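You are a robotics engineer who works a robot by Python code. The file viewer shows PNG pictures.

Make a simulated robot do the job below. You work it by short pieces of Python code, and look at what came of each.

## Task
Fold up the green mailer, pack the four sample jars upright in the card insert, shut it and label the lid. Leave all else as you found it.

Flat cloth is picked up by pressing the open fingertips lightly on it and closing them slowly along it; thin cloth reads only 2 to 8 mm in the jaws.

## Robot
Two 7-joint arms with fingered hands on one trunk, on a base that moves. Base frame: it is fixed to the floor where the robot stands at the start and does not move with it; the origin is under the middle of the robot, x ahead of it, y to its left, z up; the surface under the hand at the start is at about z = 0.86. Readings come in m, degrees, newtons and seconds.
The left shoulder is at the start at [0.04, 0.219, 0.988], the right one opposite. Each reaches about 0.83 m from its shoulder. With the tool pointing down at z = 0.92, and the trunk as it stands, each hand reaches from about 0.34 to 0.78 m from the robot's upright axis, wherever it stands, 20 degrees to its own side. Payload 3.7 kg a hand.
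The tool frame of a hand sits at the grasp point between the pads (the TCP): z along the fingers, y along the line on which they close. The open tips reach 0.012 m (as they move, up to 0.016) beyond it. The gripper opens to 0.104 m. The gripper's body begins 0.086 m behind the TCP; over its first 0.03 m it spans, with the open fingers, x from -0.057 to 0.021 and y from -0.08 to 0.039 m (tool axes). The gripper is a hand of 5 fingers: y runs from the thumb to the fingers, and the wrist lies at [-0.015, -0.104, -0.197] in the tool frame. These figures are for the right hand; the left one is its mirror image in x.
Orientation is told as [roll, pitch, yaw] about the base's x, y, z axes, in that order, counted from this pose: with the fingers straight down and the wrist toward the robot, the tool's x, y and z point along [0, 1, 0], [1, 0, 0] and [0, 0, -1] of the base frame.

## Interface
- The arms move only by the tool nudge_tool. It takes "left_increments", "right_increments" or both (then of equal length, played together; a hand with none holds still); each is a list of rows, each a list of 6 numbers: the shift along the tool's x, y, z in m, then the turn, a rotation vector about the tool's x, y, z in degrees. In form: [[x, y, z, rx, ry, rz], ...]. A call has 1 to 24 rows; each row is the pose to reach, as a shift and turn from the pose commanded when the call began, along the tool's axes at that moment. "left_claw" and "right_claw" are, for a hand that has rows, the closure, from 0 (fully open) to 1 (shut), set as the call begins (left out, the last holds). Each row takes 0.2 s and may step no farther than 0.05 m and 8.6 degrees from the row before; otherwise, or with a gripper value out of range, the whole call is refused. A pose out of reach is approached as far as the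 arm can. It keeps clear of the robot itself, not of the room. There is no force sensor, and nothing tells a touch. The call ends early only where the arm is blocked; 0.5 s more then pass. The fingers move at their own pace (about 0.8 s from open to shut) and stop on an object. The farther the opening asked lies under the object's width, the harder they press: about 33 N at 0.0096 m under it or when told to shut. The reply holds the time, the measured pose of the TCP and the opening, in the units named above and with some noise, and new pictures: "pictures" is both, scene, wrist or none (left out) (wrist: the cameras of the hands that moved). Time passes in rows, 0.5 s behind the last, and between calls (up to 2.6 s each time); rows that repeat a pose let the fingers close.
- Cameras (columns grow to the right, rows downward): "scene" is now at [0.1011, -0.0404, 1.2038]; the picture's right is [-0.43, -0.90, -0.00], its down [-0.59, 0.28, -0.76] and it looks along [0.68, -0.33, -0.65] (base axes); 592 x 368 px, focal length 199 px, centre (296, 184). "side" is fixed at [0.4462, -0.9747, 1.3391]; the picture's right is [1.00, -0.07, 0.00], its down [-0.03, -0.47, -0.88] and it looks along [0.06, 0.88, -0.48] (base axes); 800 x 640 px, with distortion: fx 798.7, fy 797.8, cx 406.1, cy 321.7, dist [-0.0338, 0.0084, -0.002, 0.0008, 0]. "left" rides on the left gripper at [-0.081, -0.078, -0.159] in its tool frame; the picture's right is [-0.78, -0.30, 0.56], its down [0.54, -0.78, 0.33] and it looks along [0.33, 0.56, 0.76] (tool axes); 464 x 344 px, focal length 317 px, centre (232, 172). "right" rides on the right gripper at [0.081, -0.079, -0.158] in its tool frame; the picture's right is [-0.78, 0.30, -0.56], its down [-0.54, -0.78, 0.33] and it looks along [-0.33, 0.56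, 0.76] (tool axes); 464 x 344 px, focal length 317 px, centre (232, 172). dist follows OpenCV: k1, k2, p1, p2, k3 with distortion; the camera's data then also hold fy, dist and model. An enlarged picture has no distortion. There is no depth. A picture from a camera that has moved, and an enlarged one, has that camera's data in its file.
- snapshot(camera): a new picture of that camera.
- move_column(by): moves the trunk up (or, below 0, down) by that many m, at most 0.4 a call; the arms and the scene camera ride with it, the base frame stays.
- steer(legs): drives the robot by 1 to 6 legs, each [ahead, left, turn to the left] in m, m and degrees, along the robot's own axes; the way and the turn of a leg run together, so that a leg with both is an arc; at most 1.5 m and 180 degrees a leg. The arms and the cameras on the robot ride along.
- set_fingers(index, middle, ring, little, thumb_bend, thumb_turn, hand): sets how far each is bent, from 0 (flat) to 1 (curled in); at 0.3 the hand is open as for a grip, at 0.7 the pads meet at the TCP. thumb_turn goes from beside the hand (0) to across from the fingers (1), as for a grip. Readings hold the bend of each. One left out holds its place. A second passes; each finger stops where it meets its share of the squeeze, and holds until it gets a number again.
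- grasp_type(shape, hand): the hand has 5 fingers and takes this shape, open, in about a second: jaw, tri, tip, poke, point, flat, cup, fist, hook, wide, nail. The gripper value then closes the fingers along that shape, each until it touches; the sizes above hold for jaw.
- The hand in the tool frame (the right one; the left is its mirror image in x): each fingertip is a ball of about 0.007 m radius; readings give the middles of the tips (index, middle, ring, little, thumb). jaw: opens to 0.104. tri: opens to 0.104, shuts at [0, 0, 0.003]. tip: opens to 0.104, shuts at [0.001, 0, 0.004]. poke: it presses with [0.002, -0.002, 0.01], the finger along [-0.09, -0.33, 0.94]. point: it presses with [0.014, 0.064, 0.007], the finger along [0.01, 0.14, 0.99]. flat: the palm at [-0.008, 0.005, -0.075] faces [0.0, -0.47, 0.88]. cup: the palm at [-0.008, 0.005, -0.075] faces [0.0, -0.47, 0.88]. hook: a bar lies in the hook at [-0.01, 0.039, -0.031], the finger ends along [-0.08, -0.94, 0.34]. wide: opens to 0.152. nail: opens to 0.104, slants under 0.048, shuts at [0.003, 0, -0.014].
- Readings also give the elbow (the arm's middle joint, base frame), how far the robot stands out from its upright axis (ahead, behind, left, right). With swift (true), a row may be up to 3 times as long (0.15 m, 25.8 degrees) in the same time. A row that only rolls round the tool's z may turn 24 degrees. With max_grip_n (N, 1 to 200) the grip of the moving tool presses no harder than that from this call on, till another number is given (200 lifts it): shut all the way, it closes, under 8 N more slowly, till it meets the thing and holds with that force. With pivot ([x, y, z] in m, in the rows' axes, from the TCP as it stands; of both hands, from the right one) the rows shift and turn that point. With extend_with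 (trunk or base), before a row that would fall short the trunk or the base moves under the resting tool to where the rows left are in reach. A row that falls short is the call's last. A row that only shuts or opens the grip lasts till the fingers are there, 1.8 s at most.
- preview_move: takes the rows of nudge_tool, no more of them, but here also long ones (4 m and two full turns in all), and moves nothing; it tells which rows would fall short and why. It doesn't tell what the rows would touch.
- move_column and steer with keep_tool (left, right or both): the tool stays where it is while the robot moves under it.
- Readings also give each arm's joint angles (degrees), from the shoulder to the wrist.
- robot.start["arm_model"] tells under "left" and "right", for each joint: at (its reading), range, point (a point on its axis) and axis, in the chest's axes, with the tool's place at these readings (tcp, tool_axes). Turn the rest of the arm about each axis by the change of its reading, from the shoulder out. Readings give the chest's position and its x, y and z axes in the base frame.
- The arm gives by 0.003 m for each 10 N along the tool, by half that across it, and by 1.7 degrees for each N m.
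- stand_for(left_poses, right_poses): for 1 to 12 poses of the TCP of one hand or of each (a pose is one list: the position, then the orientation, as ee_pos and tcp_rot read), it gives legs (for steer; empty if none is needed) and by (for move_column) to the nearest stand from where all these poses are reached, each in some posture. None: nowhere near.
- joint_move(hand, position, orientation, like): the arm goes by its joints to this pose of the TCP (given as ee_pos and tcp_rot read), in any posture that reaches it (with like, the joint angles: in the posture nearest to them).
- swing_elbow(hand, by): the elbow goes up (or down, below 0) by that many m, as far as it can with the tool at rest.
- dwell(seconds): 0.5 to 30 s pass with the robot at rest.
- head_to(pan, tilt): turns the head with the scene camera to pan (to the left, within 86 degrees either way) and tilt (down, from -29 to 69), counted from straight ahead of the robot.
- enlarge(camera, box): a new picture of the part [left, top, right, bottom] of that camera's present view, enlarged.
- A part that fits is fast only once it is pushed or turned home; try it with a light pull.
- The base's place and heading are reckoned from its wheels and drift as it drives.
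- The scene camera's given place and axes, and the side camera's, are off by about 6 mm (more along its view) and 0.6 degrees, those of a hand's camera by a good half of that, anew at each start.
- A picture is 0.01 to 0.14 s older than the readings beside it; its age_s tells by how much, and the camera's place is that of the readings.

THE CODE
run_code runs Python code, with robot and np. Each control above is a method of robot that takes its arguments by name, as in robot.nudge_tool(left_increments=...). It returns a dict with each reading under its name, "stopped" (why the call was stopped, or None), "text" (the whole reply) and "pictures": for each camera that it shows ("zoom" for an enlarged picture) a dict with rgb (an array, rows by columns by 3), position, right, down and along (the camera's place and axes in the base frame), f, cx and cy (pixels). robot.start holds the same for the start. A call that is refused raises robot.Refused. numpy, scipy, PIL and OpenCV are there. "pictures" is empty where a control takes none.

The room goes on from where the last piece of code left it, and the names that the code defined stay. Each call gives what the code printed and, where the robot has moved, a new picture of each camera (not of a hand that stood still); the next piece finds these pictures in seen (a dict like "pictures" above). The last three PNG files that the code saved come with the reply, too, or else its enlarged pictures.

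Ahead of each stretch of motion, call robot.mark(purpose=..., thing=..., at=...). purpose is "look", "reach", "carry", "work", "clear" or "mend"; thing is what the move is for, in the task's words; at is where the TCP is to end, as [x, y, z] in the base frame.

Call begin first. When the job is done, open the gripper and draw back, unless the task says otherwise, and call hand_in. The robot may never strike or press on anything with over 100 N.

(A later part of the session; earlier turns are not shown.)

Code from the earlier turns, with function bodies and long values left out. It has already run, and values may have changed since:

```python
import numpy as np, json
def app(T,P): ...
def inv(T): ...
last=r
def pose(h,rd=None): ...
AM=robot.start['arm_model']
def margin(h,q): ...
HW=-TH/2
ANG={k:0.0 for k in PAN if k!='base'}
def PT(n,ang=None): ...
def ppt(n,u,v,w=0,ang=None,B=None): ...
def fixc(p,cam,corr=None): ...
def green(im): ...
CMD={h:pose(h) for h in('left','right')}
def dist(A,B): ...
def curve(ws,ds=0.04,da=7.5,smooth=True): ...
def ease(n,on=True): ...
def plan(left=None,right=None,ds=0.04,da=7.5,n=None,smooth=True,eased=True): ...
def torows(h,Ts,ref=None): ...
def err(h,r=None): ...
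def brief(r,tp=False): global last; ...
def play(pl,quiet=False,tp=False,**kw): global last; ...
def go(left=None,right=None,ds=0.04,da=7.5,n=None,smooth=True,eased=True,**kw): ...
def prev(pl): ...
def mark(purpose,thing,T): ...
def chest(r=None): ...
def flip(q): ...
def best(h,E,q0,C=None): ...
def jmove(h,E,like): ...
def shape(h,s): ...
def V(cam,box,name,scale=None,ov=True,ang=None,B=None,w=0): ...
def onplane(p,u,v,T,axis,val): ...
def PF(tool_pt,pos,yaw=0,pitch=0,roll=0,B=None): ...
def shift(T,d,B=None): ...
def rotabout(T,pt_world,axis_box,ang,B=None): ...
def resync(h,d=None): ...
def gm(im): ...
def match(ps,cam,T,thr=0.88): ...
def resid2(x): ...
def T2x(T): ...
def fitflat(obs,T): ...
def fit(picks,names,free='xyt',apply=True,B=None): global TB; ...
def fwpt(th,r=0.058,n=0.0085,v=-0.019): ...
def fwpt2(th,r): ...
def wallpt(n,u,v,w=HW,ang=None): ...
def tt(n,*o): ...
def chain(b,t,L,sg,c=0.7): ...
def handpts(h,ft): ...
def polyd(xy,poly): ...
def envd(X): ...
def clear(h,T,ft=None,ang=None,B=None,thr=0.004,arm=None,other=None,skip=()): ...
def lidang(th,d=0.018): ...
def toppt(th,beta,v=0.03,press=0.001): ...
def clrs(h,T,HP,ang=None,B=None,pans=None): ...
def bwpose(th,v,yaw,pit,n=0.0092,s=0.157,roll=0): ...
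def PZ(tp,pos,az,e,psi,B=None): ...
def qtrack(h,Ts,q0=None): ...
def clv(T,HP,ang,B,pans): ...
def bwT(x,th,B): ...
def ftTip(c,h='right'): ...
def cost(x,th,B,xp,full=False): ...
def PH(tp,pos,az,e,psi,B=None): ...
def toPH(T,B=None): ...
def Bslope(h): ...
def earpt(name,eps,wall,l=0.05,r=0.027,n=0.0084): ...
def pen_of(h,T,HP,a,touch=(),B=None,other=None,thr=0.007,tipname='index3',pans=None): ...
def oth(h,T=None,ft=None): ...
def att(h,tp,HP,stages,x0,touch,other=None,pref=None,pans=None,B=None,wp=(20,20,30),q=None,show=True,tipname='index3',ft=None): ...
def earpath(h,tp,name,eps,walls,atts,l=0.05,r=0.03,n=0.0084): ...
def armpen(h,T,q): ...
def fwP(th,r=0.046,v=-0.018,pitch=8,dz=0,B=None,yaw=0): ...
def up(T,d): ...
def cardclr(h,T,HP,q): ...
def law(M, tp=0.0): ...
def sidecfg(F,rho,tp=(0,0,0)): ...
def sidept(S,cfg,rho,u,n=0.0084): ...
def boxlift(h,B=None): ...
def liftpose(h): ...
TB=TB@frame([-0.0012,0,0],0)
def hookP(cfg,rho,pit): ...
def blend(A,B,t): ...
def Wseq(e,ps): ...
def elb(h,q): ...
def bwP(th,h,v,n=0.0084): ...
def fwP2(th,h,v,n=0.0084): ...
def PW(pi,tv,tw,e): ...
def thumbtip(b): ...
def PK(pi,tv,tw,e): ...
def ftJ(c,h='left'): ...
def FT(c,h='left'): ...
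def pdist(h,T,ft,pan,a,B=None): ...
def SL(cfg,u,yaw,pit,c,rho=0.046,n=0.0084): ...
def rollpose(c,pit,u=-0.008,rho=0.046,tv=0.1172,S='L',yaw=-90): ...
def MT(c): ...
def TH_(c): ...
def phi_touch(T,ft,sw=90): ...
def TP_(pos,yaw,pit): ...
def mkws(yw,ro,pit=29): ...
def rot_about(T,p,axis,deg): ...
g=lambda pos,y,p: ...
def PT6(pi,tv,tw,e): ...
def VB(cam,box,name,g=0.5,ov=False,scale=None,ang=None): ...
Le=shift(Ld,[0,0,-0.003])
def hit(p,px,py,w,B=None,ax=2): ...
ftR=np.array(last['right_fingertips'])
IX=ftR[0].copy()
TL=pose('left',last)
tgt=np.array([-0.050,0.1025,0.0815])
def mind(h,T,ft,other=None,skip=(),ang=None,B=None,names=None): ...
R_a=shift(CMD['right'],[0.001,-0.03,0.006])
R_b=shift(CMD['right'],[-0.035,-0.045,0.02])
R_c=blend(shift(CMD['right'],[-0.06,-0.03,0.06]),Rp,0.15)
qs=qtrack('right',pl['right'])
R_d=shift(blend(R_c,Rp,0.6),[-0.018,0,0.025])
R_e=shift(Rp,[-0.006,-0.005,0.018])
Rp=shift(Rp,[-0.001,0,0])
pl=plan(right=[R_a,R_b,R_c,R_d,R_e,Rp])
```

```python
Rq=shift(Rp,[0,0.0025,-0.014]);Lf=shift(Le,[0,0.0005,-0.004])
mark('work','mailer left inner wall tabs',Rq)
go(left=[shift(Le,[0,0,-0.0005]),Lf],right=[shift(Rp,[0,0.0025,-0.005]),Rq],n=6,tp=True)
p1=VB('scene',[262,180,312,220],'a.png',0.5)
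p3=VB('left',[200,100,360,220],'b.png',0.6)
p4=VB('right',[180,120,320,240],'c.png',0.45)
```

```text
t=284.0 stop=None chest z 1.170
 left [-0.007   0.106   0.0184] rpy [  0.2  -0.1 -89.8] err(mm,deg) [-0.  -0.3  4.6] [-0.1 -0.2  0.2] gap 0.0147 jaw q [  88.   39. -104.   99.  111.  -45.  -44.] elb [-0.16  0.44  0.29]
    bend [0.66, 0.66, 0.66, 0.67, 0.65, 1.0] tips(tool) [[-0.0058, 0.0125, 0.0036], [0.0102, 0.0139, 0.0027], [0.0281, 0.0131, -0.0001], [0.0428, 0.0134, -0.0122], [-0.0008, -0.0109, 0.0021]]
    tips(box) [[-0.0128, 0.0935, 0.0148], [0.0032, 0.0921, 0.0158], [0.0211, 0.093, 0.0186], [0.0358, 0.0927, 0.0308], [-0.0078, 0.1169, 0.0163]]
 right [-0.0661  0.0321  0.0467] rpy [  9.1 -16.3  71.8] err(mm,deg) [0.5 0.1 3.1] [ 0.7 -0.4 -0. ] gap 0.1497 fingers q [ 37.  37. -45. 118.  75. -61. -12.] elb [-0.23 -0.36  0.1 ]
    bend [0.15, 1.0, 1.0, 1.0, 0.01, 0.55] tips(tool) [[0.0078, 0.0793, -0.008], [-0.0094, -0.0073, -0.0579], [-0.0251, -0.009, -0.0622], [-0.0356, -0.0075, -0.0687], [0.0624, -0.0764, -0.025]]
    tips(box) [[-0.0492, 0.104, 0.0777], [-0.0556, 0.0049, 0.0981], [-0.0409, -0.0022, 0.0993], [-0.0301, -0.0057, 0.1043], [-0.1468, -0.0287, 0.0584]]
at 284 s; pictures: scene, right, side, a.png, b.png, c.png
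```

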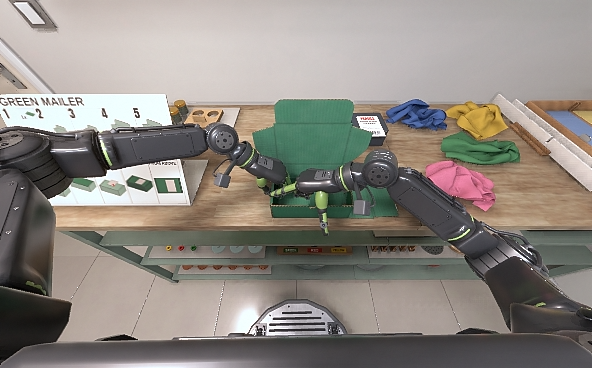

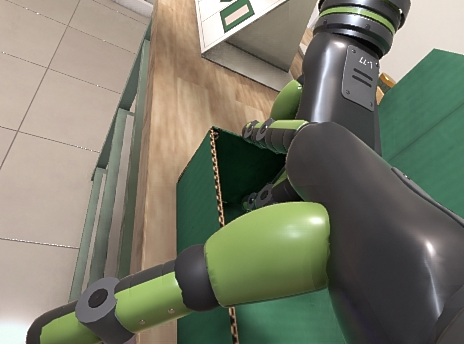

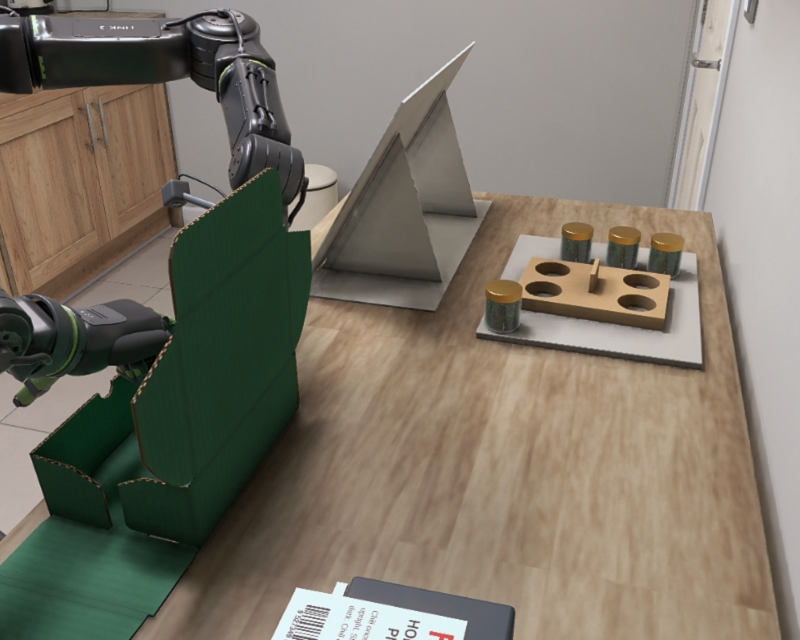

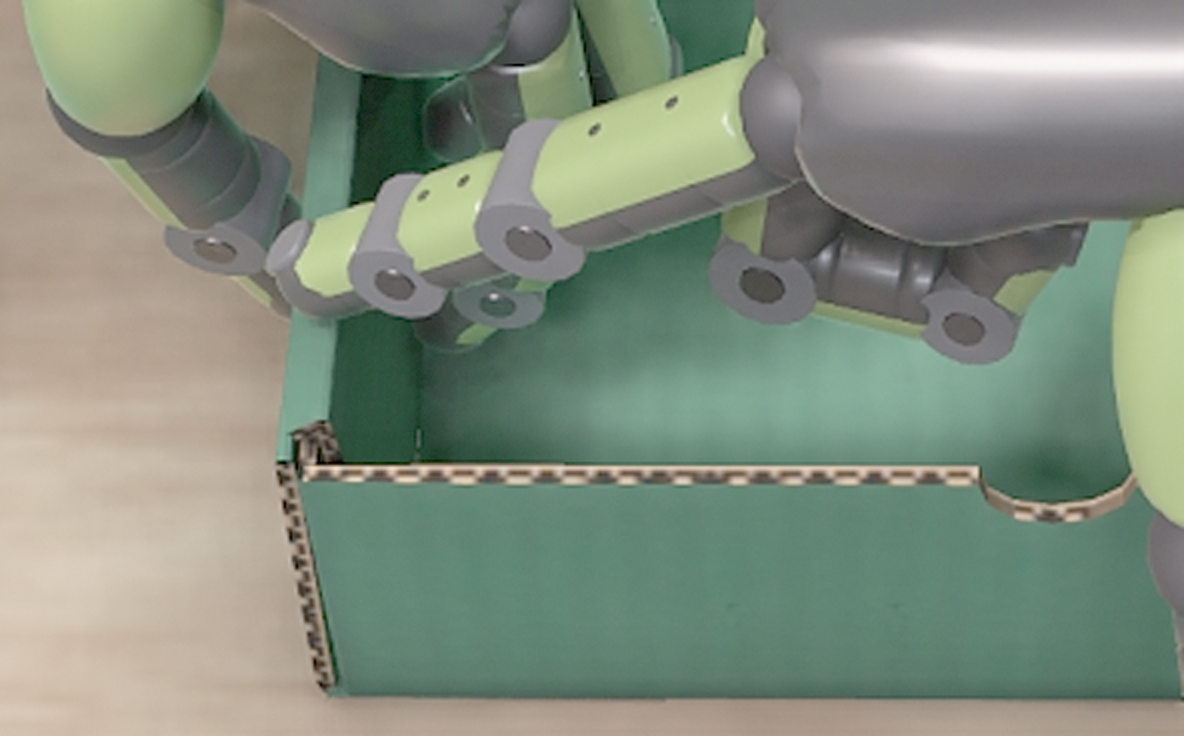

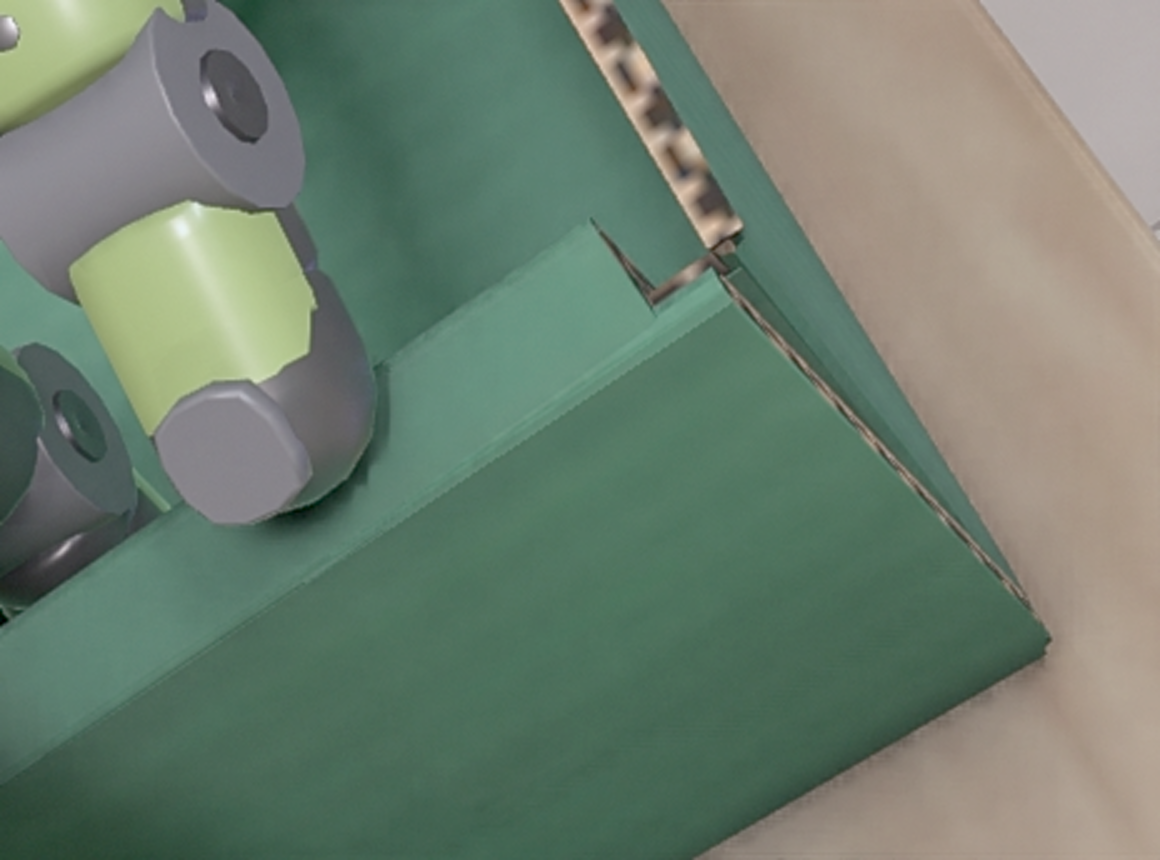

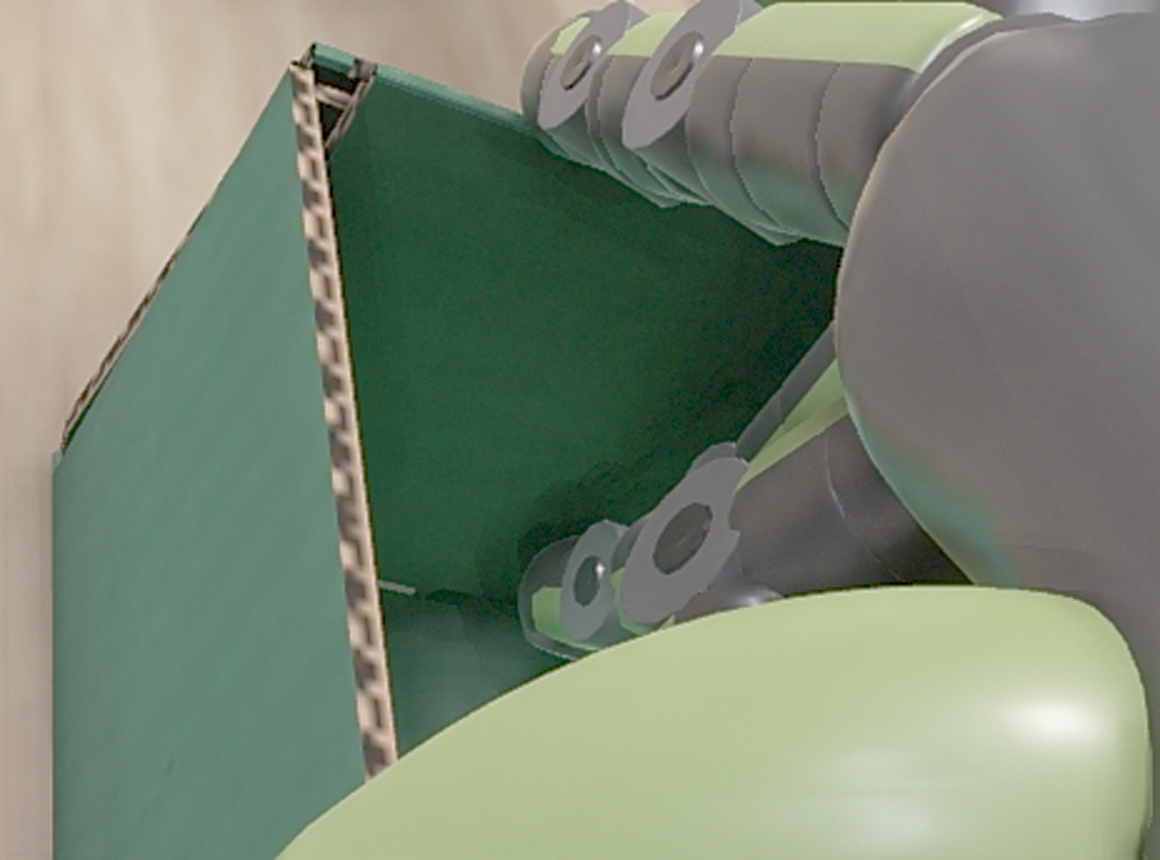

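```python
Lg=shift(Lf,[0,0,0.003])
mark('work','mailer left inner wall tabs',Lg)
go(left=[Lg],n=4,tp=True,left_claw=1.0,max_grip_n=28)
p1=VB('scene',[262,180,312,220],'a.png',0.5)
p3=VB('left',[200,100,360,220],'b.png',0.6)
p4=VB('right',[180,120,320,240],'c.png',0.45)
```

```text
t=285.1 stop=None chest z 1.170
 left [-0.0081  0.1061  0.0174] rpy [ -0.1  -0.1 -90. ] err(mm,deg) [-1.1 -0.2  0.6] [-0.1  0.1 -0. ] gap 0.0111 jaw q [  88.   39. -104.   99.  111.  -45.  -44.] elb [-0.16  0.44  0.29]
    bend [0.67, 0.67, 0.68, 0.68, 0.68, 1.0] tips(tool) [[-0.0056, 0.0116, 0.0024], [0.011, 0.011, 0.0025], [0.0281, 0.0119, -0.0008], [0.0427, 0.0116, -0.0115], [-0.001, -0.0058, 0.001]]
    tips(box) [[-0.0137, 0.0945, 0.015], [0.0029, 0.0951, 0.0149], [0.02, 0.0942, 0.0182], [0.0346, 0.0945, 0.0288], [-0.0091, 0.1119, 0.0164]]
 right [-0.0657  0.0313  0.0444] rpy [  9.1 -15.6  71.6] err(mm,deg) [ 0.8 -0.8  0.8] [ 0.  -0.1 -0.2] gap 0.1541 fingers q [ 37.  37. -46. 118.  74. -62. -12.] elb [-0.23 -0.36  0.1 ]
    bend [0.1, 1.0, 1.0, 1.0, 0.01, 0.55] tips(tool) [[0.0085, 0.0843, -0.0124], [-0.0094, -0.0073, -0.0579], [-0.0251, -0.009, -0.0622], [-0.0356, -0.0075, -0.0687], [0.0624, -0.0764, -0.025]]
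    tips(box) [[-0.0473, 0.1069, 0.0802], [-0.0552, 0.0046, 0.0961], [-0.0405, -0.0025, 0.0973], [-0.0297, -0.006, 0.1023], [-0.1466, -0.0291, 0.0571]]
at 285 s; pictures: scene, right, left, side, a.png, b.png, c.png
```

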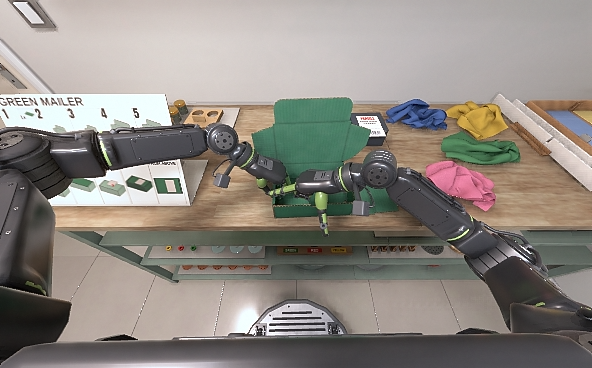

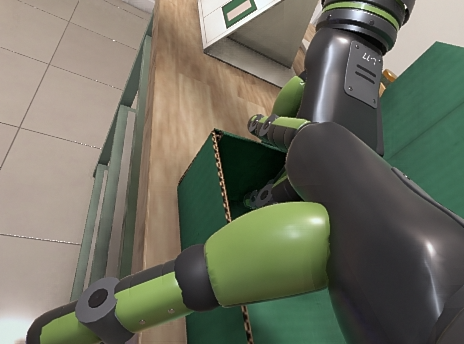

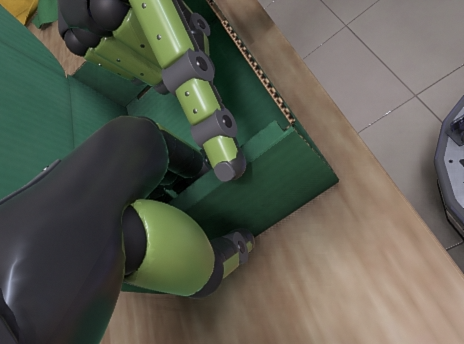

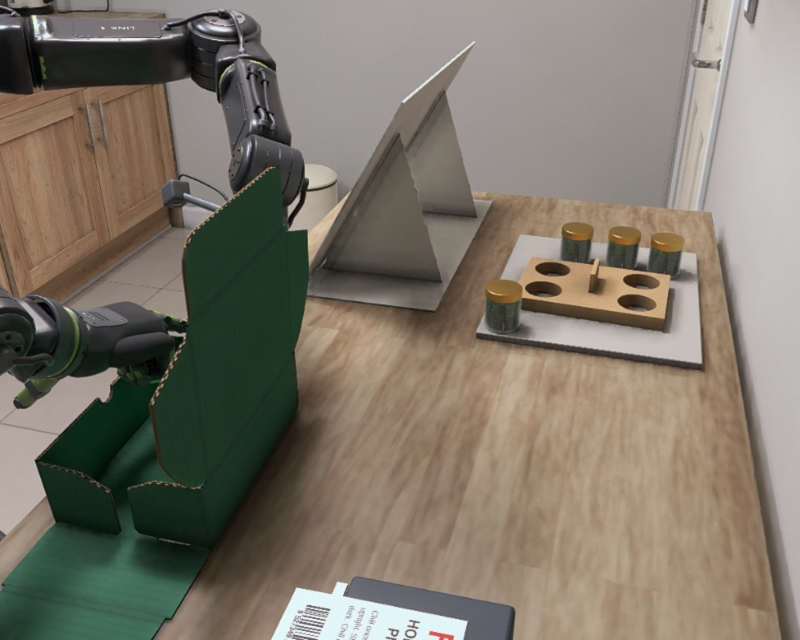

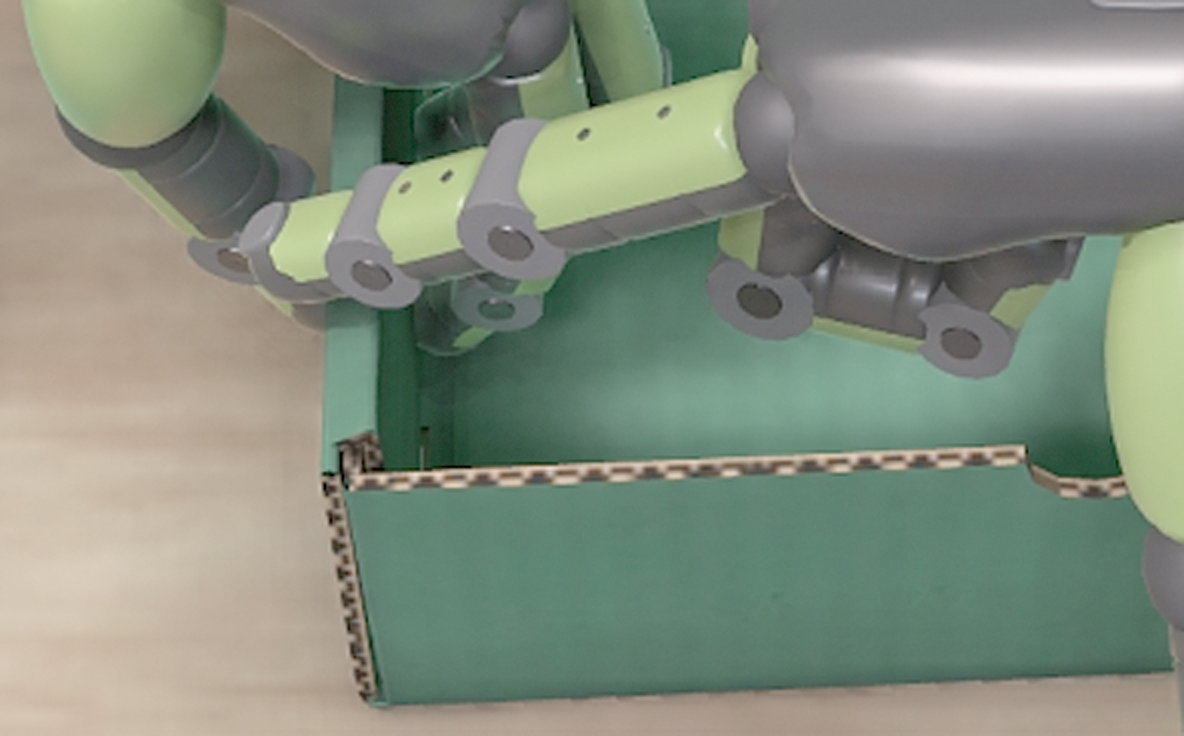

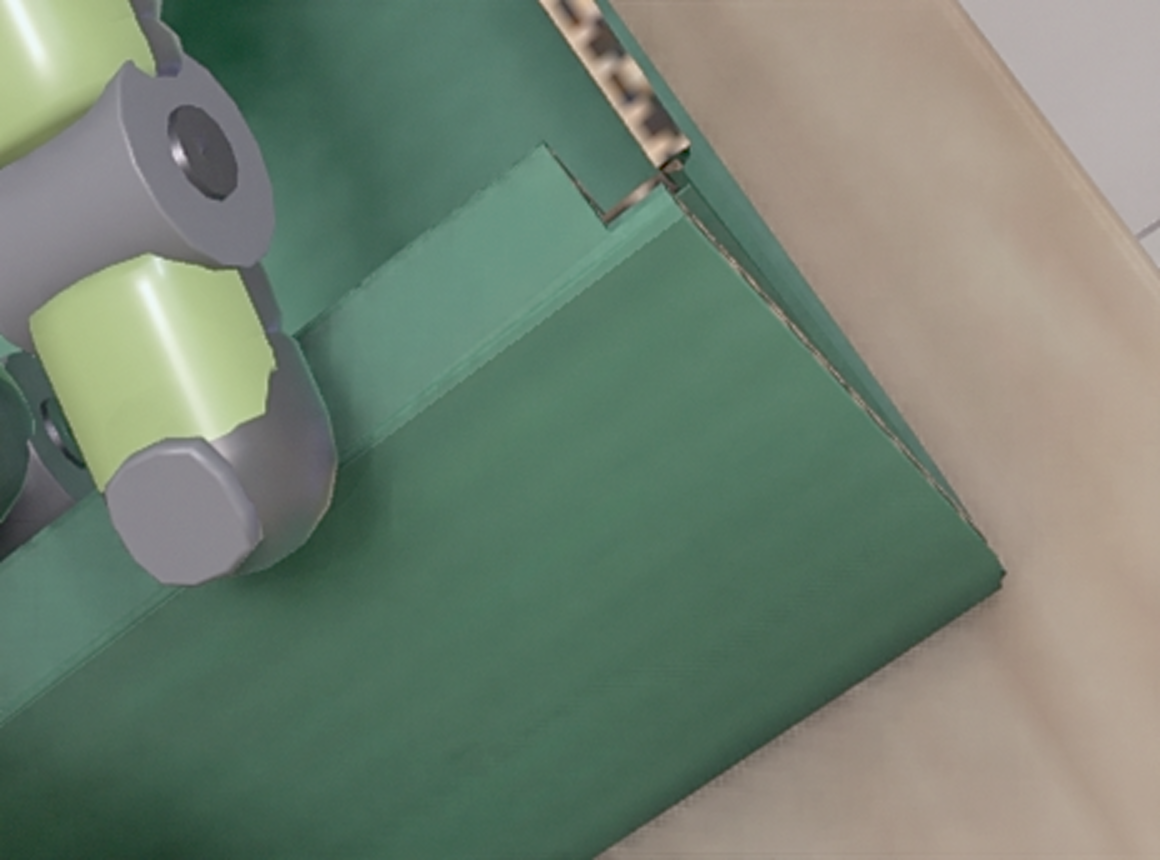

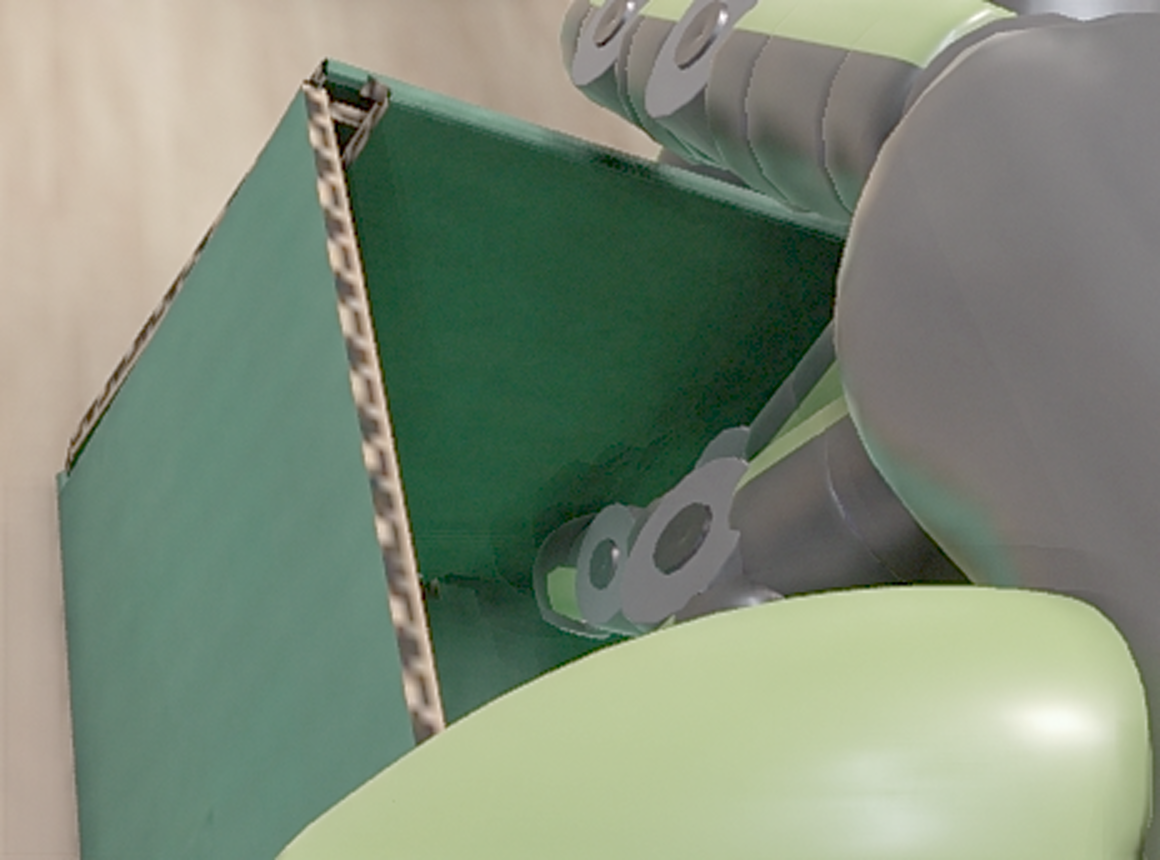

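```python
p10=VB('scene',[264,190,294,220],'a.png',0.55)
p11=VB('right',[200,170,260,215],'b.png',0.35)
p12=V('side',[0,380,280,640],'c.png',ov=False)
```

```text
at 285 s; pictures: a.png, b.png, c.png
```

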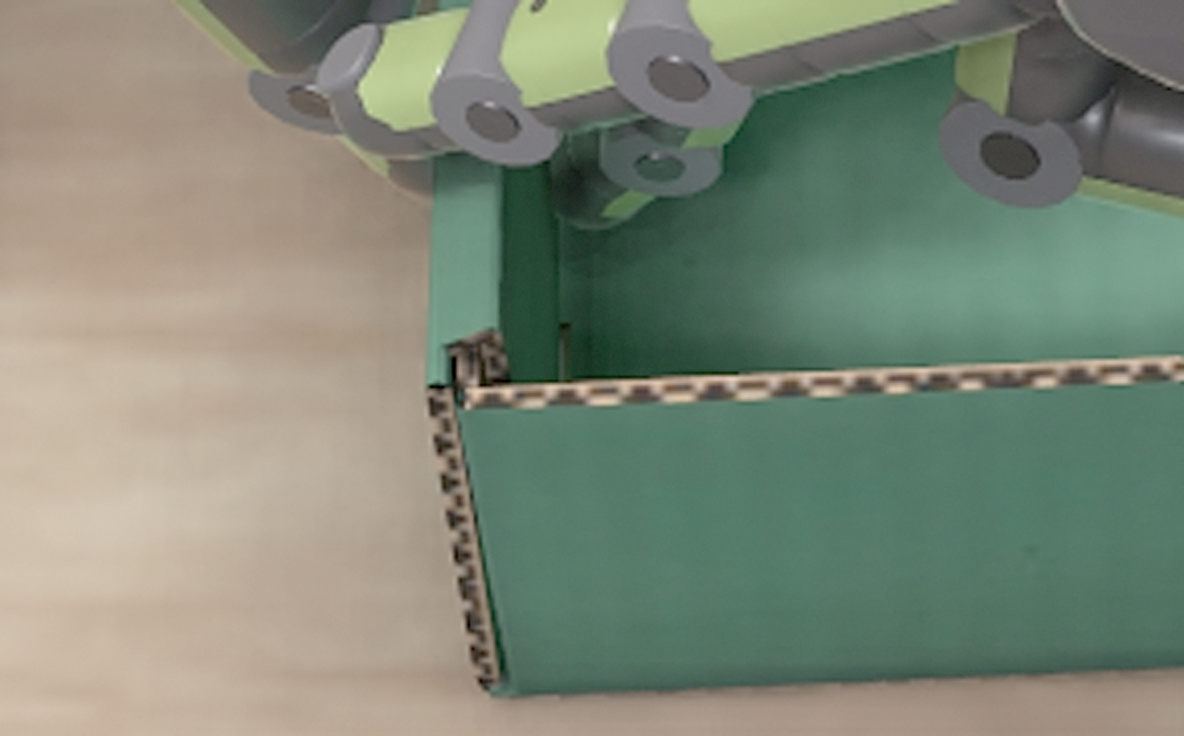

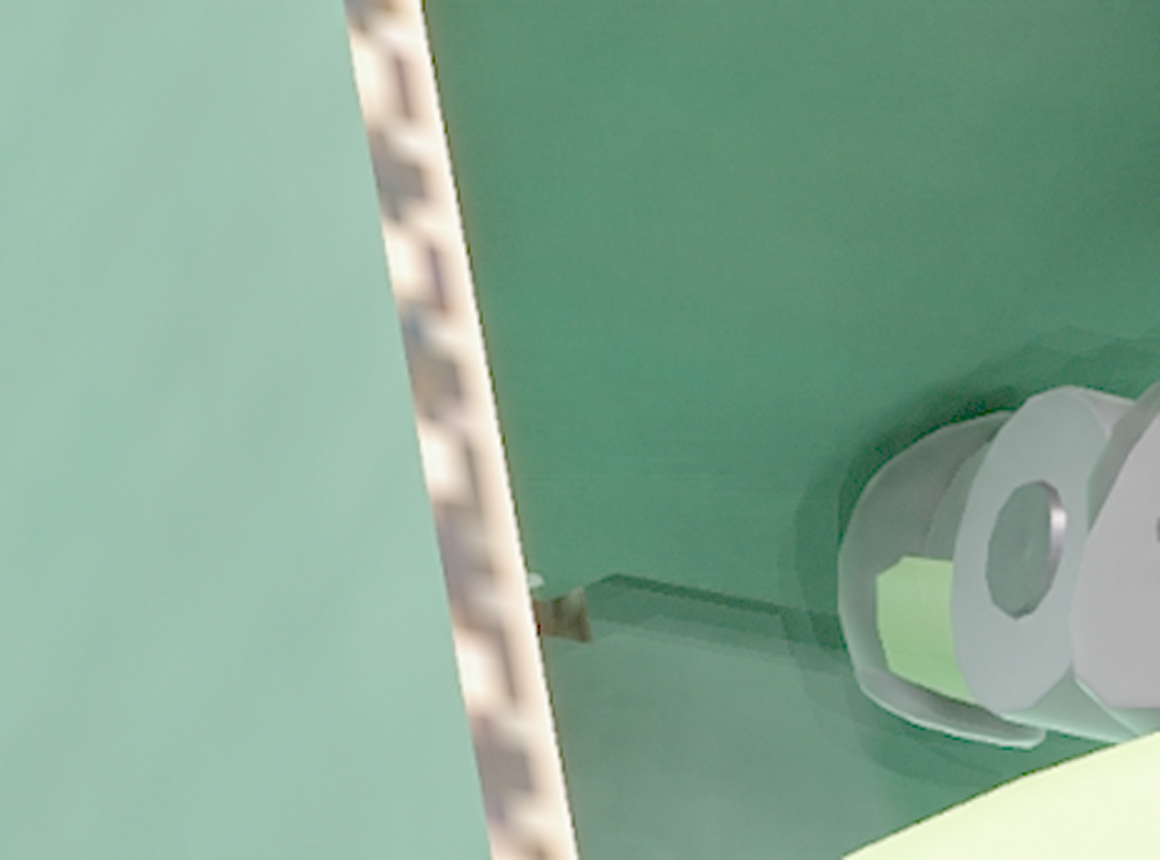

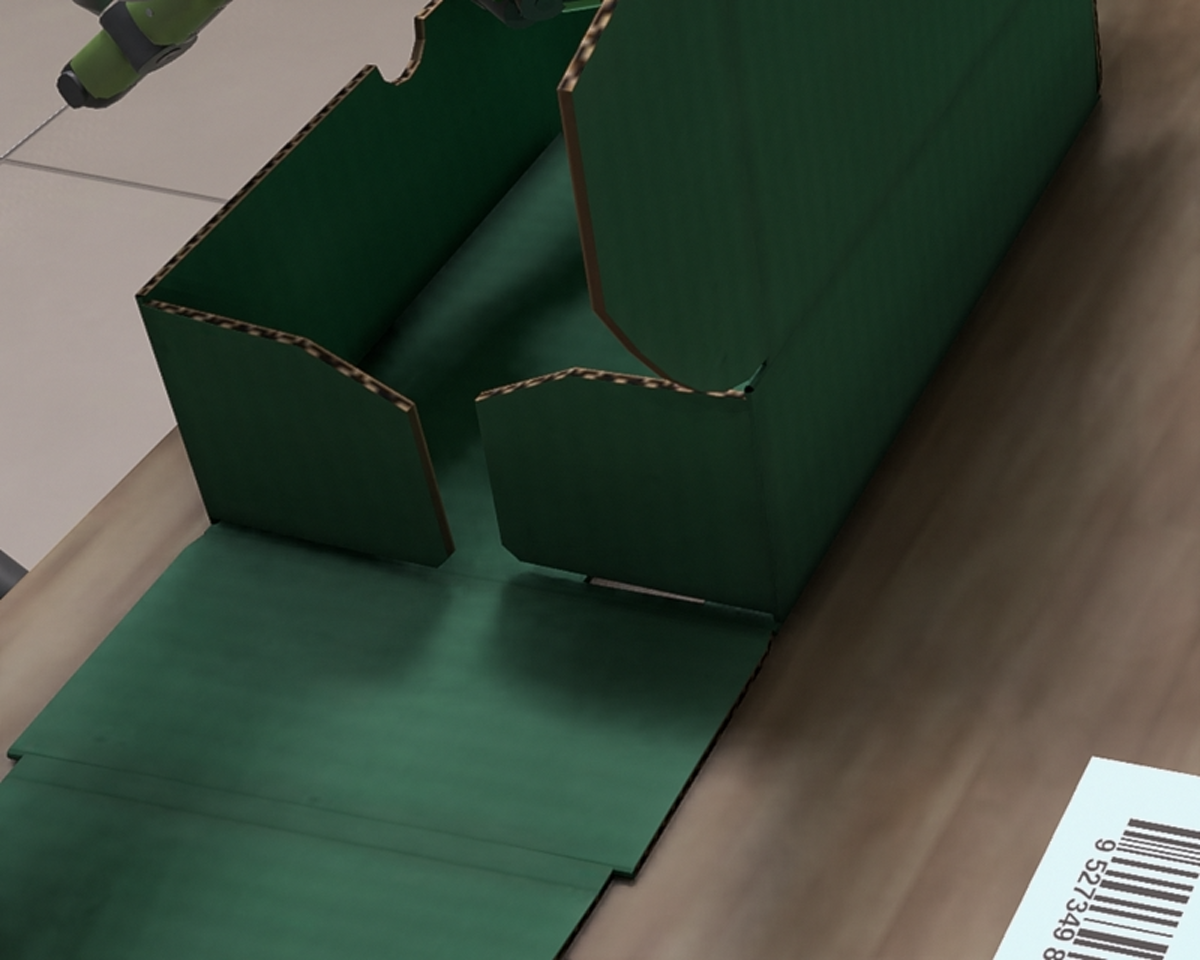

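```python
picks=[(p10,438,388,'swL',-0.0732,0.1768,HW),(p10,490,688,'swL',-0.0732,0.1081,HW),(p10,466,398,'fw',-0.1397,0.1051,HW),(p10,452,350,'stL',-0.0697,0.1768,HW),(p10,494,340,'stL',-0.0697,0.1833,HW),
(p12,141,297,'fw',-0.1397,-0.1051,HW),(p12,372,68,'fw',-0.1397,-0.011,HW),(p12,633,876,'swR',0.0732,-0.1768,HW),(p12,10,754,'swR',-0.0732,-0.1768,HW),(p12,775,634,'swR',0.0732,-0.1081,HW),(p12,566,92,'lfR',0.2523,-0.1561,HW),(p12,599,312,'lfR',0.2022,-0.1561,HW),(p12,413,406,'feR',-0.1217,-0.1726,HW),(p12,478,400,'beR',0.1217,-0.1726,HW)]
ANG.update(stL=70,iwL=110)
T_,a_=fit(picks,['swL','stL','fw','bw','feR','beR'],apply=True)
ANG['iwL']=180-ANG['stL']
brief(last,True)
print(app(PT('iwL'),[0,0.1833,-0.0028]))
```

```text
base {'x': np.float64(0.003), 'y': np.float64(-0.0031), 't': np.float64(3.0494)} in TW [-0.0522 -0.0548  1.5846] {'swL': 90.6, 'stL': 63.4, 'fw': 87.6, 'bw': 88.5, 'feR': 85.9, 'beR': 91.1} res mm [ 0.4 -0.6  0.4  1.  -0.2 -0.1 -0.9  0.4  0.3 -0.3 -0.2 -0.4  0.1 -0.7  0.   0.2 -0.4 -0.2  0.9  0.4 -0.   0.3 -0.  -0.   0.1  0.1  0.   0. ]
t=285.1 stop=None chest z 1.170
 left [-0.0053  0.1097  0.0174] rpy [ -0.1  -0.1 -93.1] err(mm,deg) [-1.1 -0.1  0.6] [-0.1  0.1 -0. ] gap 0.0111 jaw q [  88.   39. -104.   99.  111.  -45.  -44.] elb [-0.13  0.45  0.29]
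    bend [0.67, 0.67, 0.68, 0.68, 0.68, 1.0] tips(tool) [[-0.0056, 0.0116, 0.0024], [0.011, 0.011, 0.0025], [0.0281, 0.0119, -0.0008], [0.0427, 0.0116, -0.0115], [-0.001, -0.0058, 0.001]]
    tips(box) [[-0.0115, 0.0984, 0.015], [0.0051, 0.0981, 0.0149], [0.0221, 0.0963, 0.0182], [0.0367, 0.0958, 0.0288], [-0.006, 0.1155, 0.0164]]
 right [-0.0668  0.038   0.0444] rpy [  9.1 -15.6  68.5] err(mm,deg) [ 0.8 -0.8  0.8] [ 0.  -0.1 -0.2] gap 0.1541 fingers q [ 37.  37. -46. 118.  74. -62. -12.] elb [-0.25 -0.34  0.1 ]
    bend [0.1, 1.0, 1.0, 1.0, 0.01, 0.55] tips(tool) [[0.0085, 0.0843, -0.0124], [-0.0094, -0.0073, -0.0579], [-0.0251, -0.009, -0.0622], [-0.0356, -0.0075, -0.0687], [0.0624, -0.0764, -0.025]]
    tips(box) [[-0.0444, 0.1125, 0.0802], [-0.0577, 0.0108, 0.0961], [-0.0435, 0.0029, 0.0973], [-0.0328, -0.0011, 0.1023], [-0.1508, -0.018, 0.0571]]
[0.     0.1001 0.0701]
at 285 s; pictures: none, as the robot has not moved
```

```python
Rr=shift(CMD['right'],[-0.002,-0.009,-0.010])
mark('work','mailer left inner wall tabs',Rr)
go(right=[shift(CMD['right'],[-0.002,-0.008,0.0]),Rr],n=4,tp=True,max_grip_n=200,smooth=False)
Lh=shift(CMD['left'],[0,0,-0.003])
go(left=[Lh],n=3,tp=True,left_claw=1.0,max_grip_n=8)
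p10=VB('scene',[264,190,294,220],'a.png',0.55)
p11=VB('right',[200,170,260,215],'b.png',0.35)
```

```text
t=286.4 stop=None chest z 1.170
 left [-0.0053  0.11    0.0173] rpy [ -0.1  -0.  -93. ] err(mm,deg) [-1.1  0.2  0.5] [0.  0.1 0.1] gap 0.0111 jaw q [  88.   39. -104.   99.  111.  -45.  -44.] elb [-0.13  0.45  0.29]
    bend [0.67, 0.67, 0.68, 0.68, 0.68, 1.0] tips(tool) [[-0.0056, 0.0116, 0.0024], [0.011, 0.011, 0.0025], [0.0276, 0.0107, -0.0017], [0.0427, 0.0116, -0.0115], [-0.001, -0.0058, 0.001]]
    tips(box) [[-0.0115, 0.0987, 0.0149], [0.0051, 0.0984, 0.0148], [0.0217, 0.0979, 0.0189], [0.0367, 0.0962, 0.0287], [-0.006, 0.1158, 0.0163]]
 right [-0.0702  0.0306  0.0356] rpy [  9.2 -16.4  68.6] err(mm,deg) [-0.6  0.8  2. ] [ 0.8 -0.3 -0.1] gap 0.1571 fingers q [ 35.  38. -45. 118.  76. -60. -14.] elb [-0.26 -0.35  0.1 ]
    bend [0.07, 1.0, 1.0, 1.0, 0.01, 0.55] tips(tool) [[0.0091, 0.0872, -0.0141], [-0.0094, -0.0073, -0.0579], [-0.0251, -0.009, -0.0622], [-0.0356, -0.0075, -0.0687], [0.0624, -0.0764, -0.025]]
    tips(box) [[-0.0476, 0.1069, 0.075], [-0.0612, 0.0027, 0.0869], [-0.0469, -0.0052, 0.0881], [-0.0363, -0.0092, 0.0931], [-0.1541, -0.0258, 0.0473]]
t=287.5 stop=None chest z 1.170
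 left [-0.005   0.1084  0.016 ] rpy [  0.   -0.1 -92.9] err(mm,deg) [-0.8 -1.4  2.2] [-0.1  0.   0.2] gap 0.0115 jaw q [  88.   39. -104.   99.  111.  -45.  -44.] elb [-0.13  0.46  0.29]
    bend [0.67, 0.67, 0.68, 0.68, 0.67, 1.0] tips(tool) [[-0.0061, 0.0125, 0.0031], [0.011, 0.011, 0.0025], [0.0278, 0.011, 0.0001], [0.0427, 0.0116, -0.0115], [-0.0004, -0.0081, 0.0018]]
    tips(box) [[-0.0118, 0.0962, 0.0129], [0.0054, 0.0969, 0.0135], [0.0222, 0.096, 0.0159], [0.037, 0.0947, 0.0275], [-0.005, 0.1165, 0.0142]]
 right [-0.0704  0.0308  0.0352] rpy [  9.1 -16.5  68.4] err(mm,deg) [-0.7  0.9  1.6] [ 0.9 -0.5 -0.3] gap 0.1572 fingers q [ 35.  38. -45. 118.  76. -60. -14.] elb [-0.26 -0.35  0.1 ]
    bend [0.07, 1.0, 1.0, 1.0, 0.01, 0.55] tips(tool) [[0.0089, 0.0881, -0.0153], [-0.0094, -0.0073, -0.0579], [-0.0251, -0.009, -0.0622], [-0.0356, -0.0075, -0.0687], [0.0624, -0.0764, -0.025]]
    tips(box) [[-0.047, 0.1073, 0.0761], [-0.0616, 0.0028, 0.0865], [-0.0474, -0.0052, 0.0877], [-0.0367, -0.0093, 0.0927], [-0.1545, -0.0253, 0.0466]]
at 287 s; pictures: scene, right, side, a.png, b.png
```

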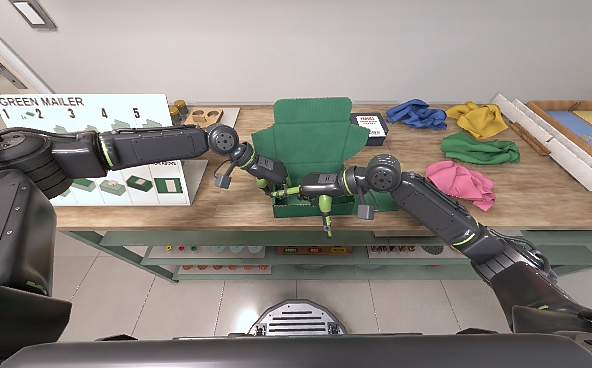

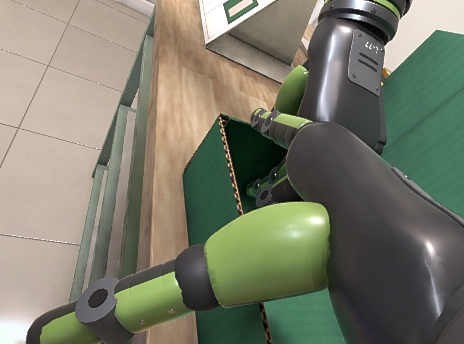

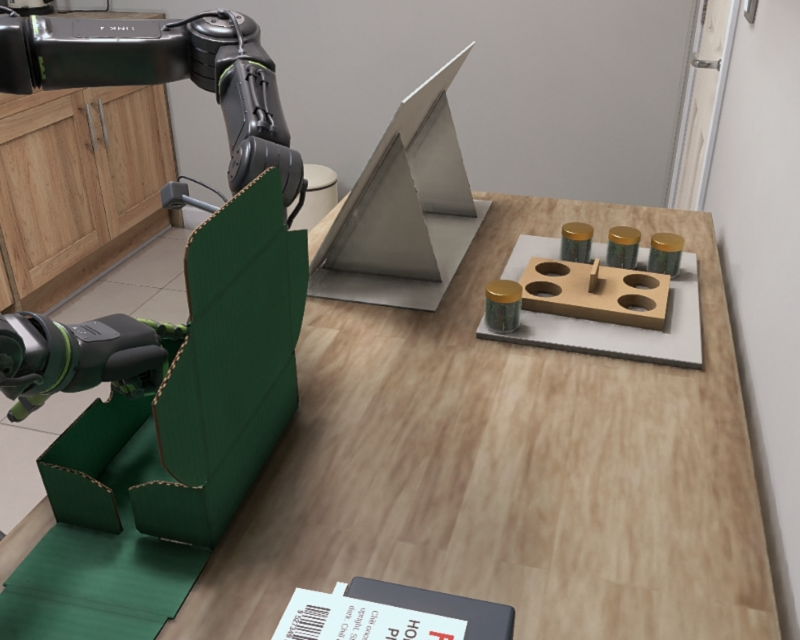

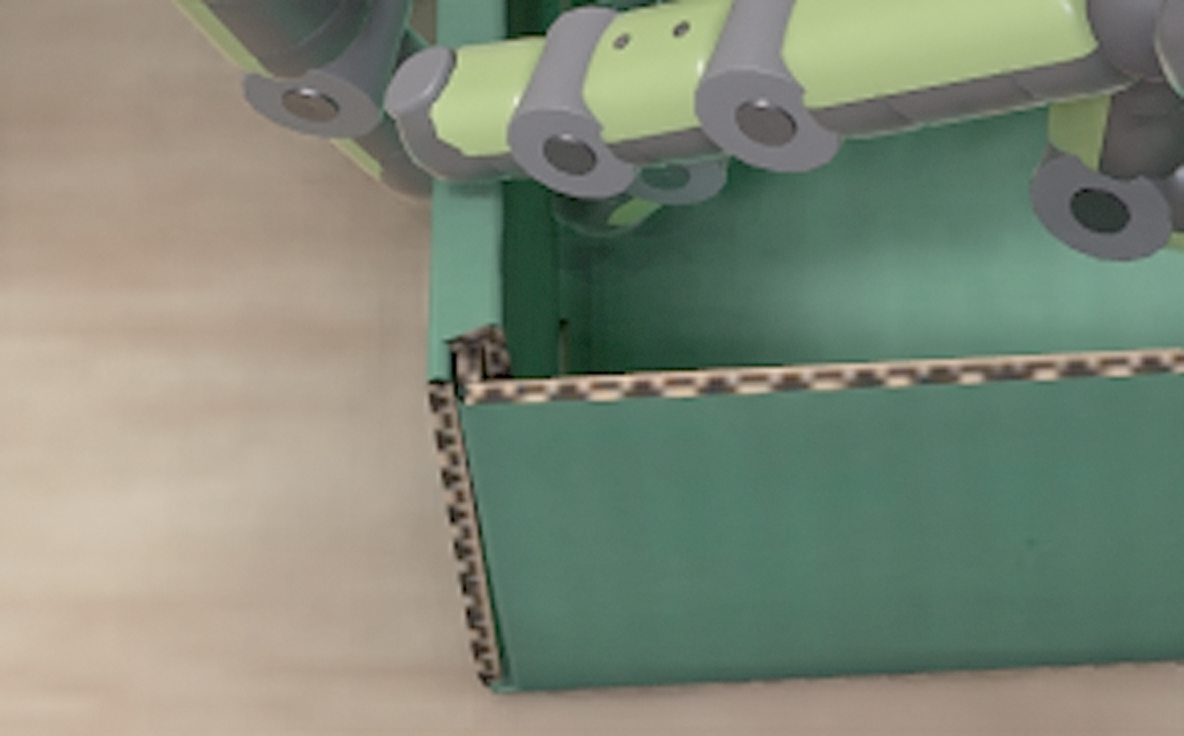

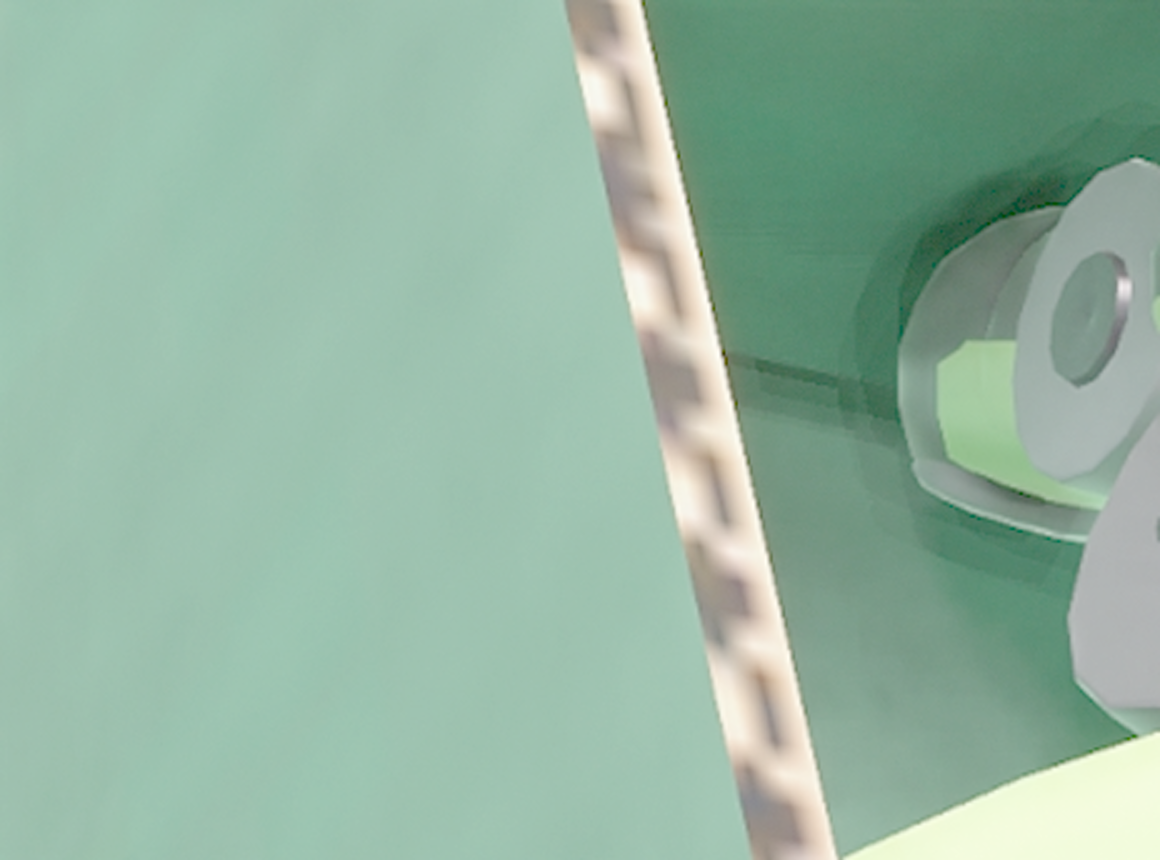

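```python
print(clear('right',pose('right',last),thr=0.012,other=('left',pose('left',last),None)))
Li=shift(CMD['left'],[0,0,-0.003])
mark('work','mailer left inner wall tabs',Li)
go(left=[Li],n=1,quiet=True)
r=robot.set_fingers(index=0.22,hand='right');brief(r,True)
p10=VB('scene',[264,190,294,220],'a.png',0.55)
p11=VB('right',[220,165,280,210],'b.png',0.35)
```

```text
fw:middle2+5,middle3+6; feL:index3+5; swL:index3+2; stL:index2+9,index3-1; iwL:index2+9,index3+0
t=289.0 stop=None chest z 1.169
 left [-0.0061  0.1078  0.0145] rpy [  0.1  -0.2 -92.9] err(mm,deg) [-1.9 -2.1  3.7] [-0.2 -0.1  0.2] gap 0.0116 jaw q [  87.   39. -104.   99.  111.  -45.  -44.] elb [-0.13  0.45  0.29]
    bend [0.67, 0.67, 0.68, 0.68, 0.67, 1.0] tips(tool) [[-0.0061, 0.0125, 0.0031], [0.011, 0.011, 0.0025], [0.0278, 0.011, 0.0001], [0.0431, 0.0109, -0.012], [-0.0004, -0.0081, 0.0018]]
    tips(box) [[-0.0128, 0.0956, 0.0114], [0.0043, 0.0962, 0.0121], [0.0211, 0.0954, 0.0145], [0.0364, 0.0948, 0.0266], [-0.0061, 0.1159, 0.0127]]
 right [-0.0682  0.0313  0.0383] rpy [  9.1 -16.9  68.4] err(mm,deg) [1.4 1.5 4.7] [ 1.2 -0.6 -0.3] gap 0.1545 fingers q [ 35.  38. -45. 118.  76. -60. -14.] elb [-0.26 -0.35  0.1 ]
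    bend [0.1, 1.0, 1.0, 1.0, 0.01, 0.55] tips(tool) [[0.0088, 0.0846, -0.0124], [-0.0094, -0.0073, -0.0579], [-0.0251, -0.009, -0.0622], [-0.0356, -0.0075, -0.0687], [0.0624, -0.0764, -0.025]]
    tips(box) [[-0.0462, 0.1054, 0.0759], [-0.0596, 0.003, 0.0895], [-0.0454, -0.005, 0.0906], [-0.0347, -0.0091, 0.0956], [-0.1524, -0.0248, 0.0491]]
at 289 s; pictures: scene, side, a.png, b.png
```

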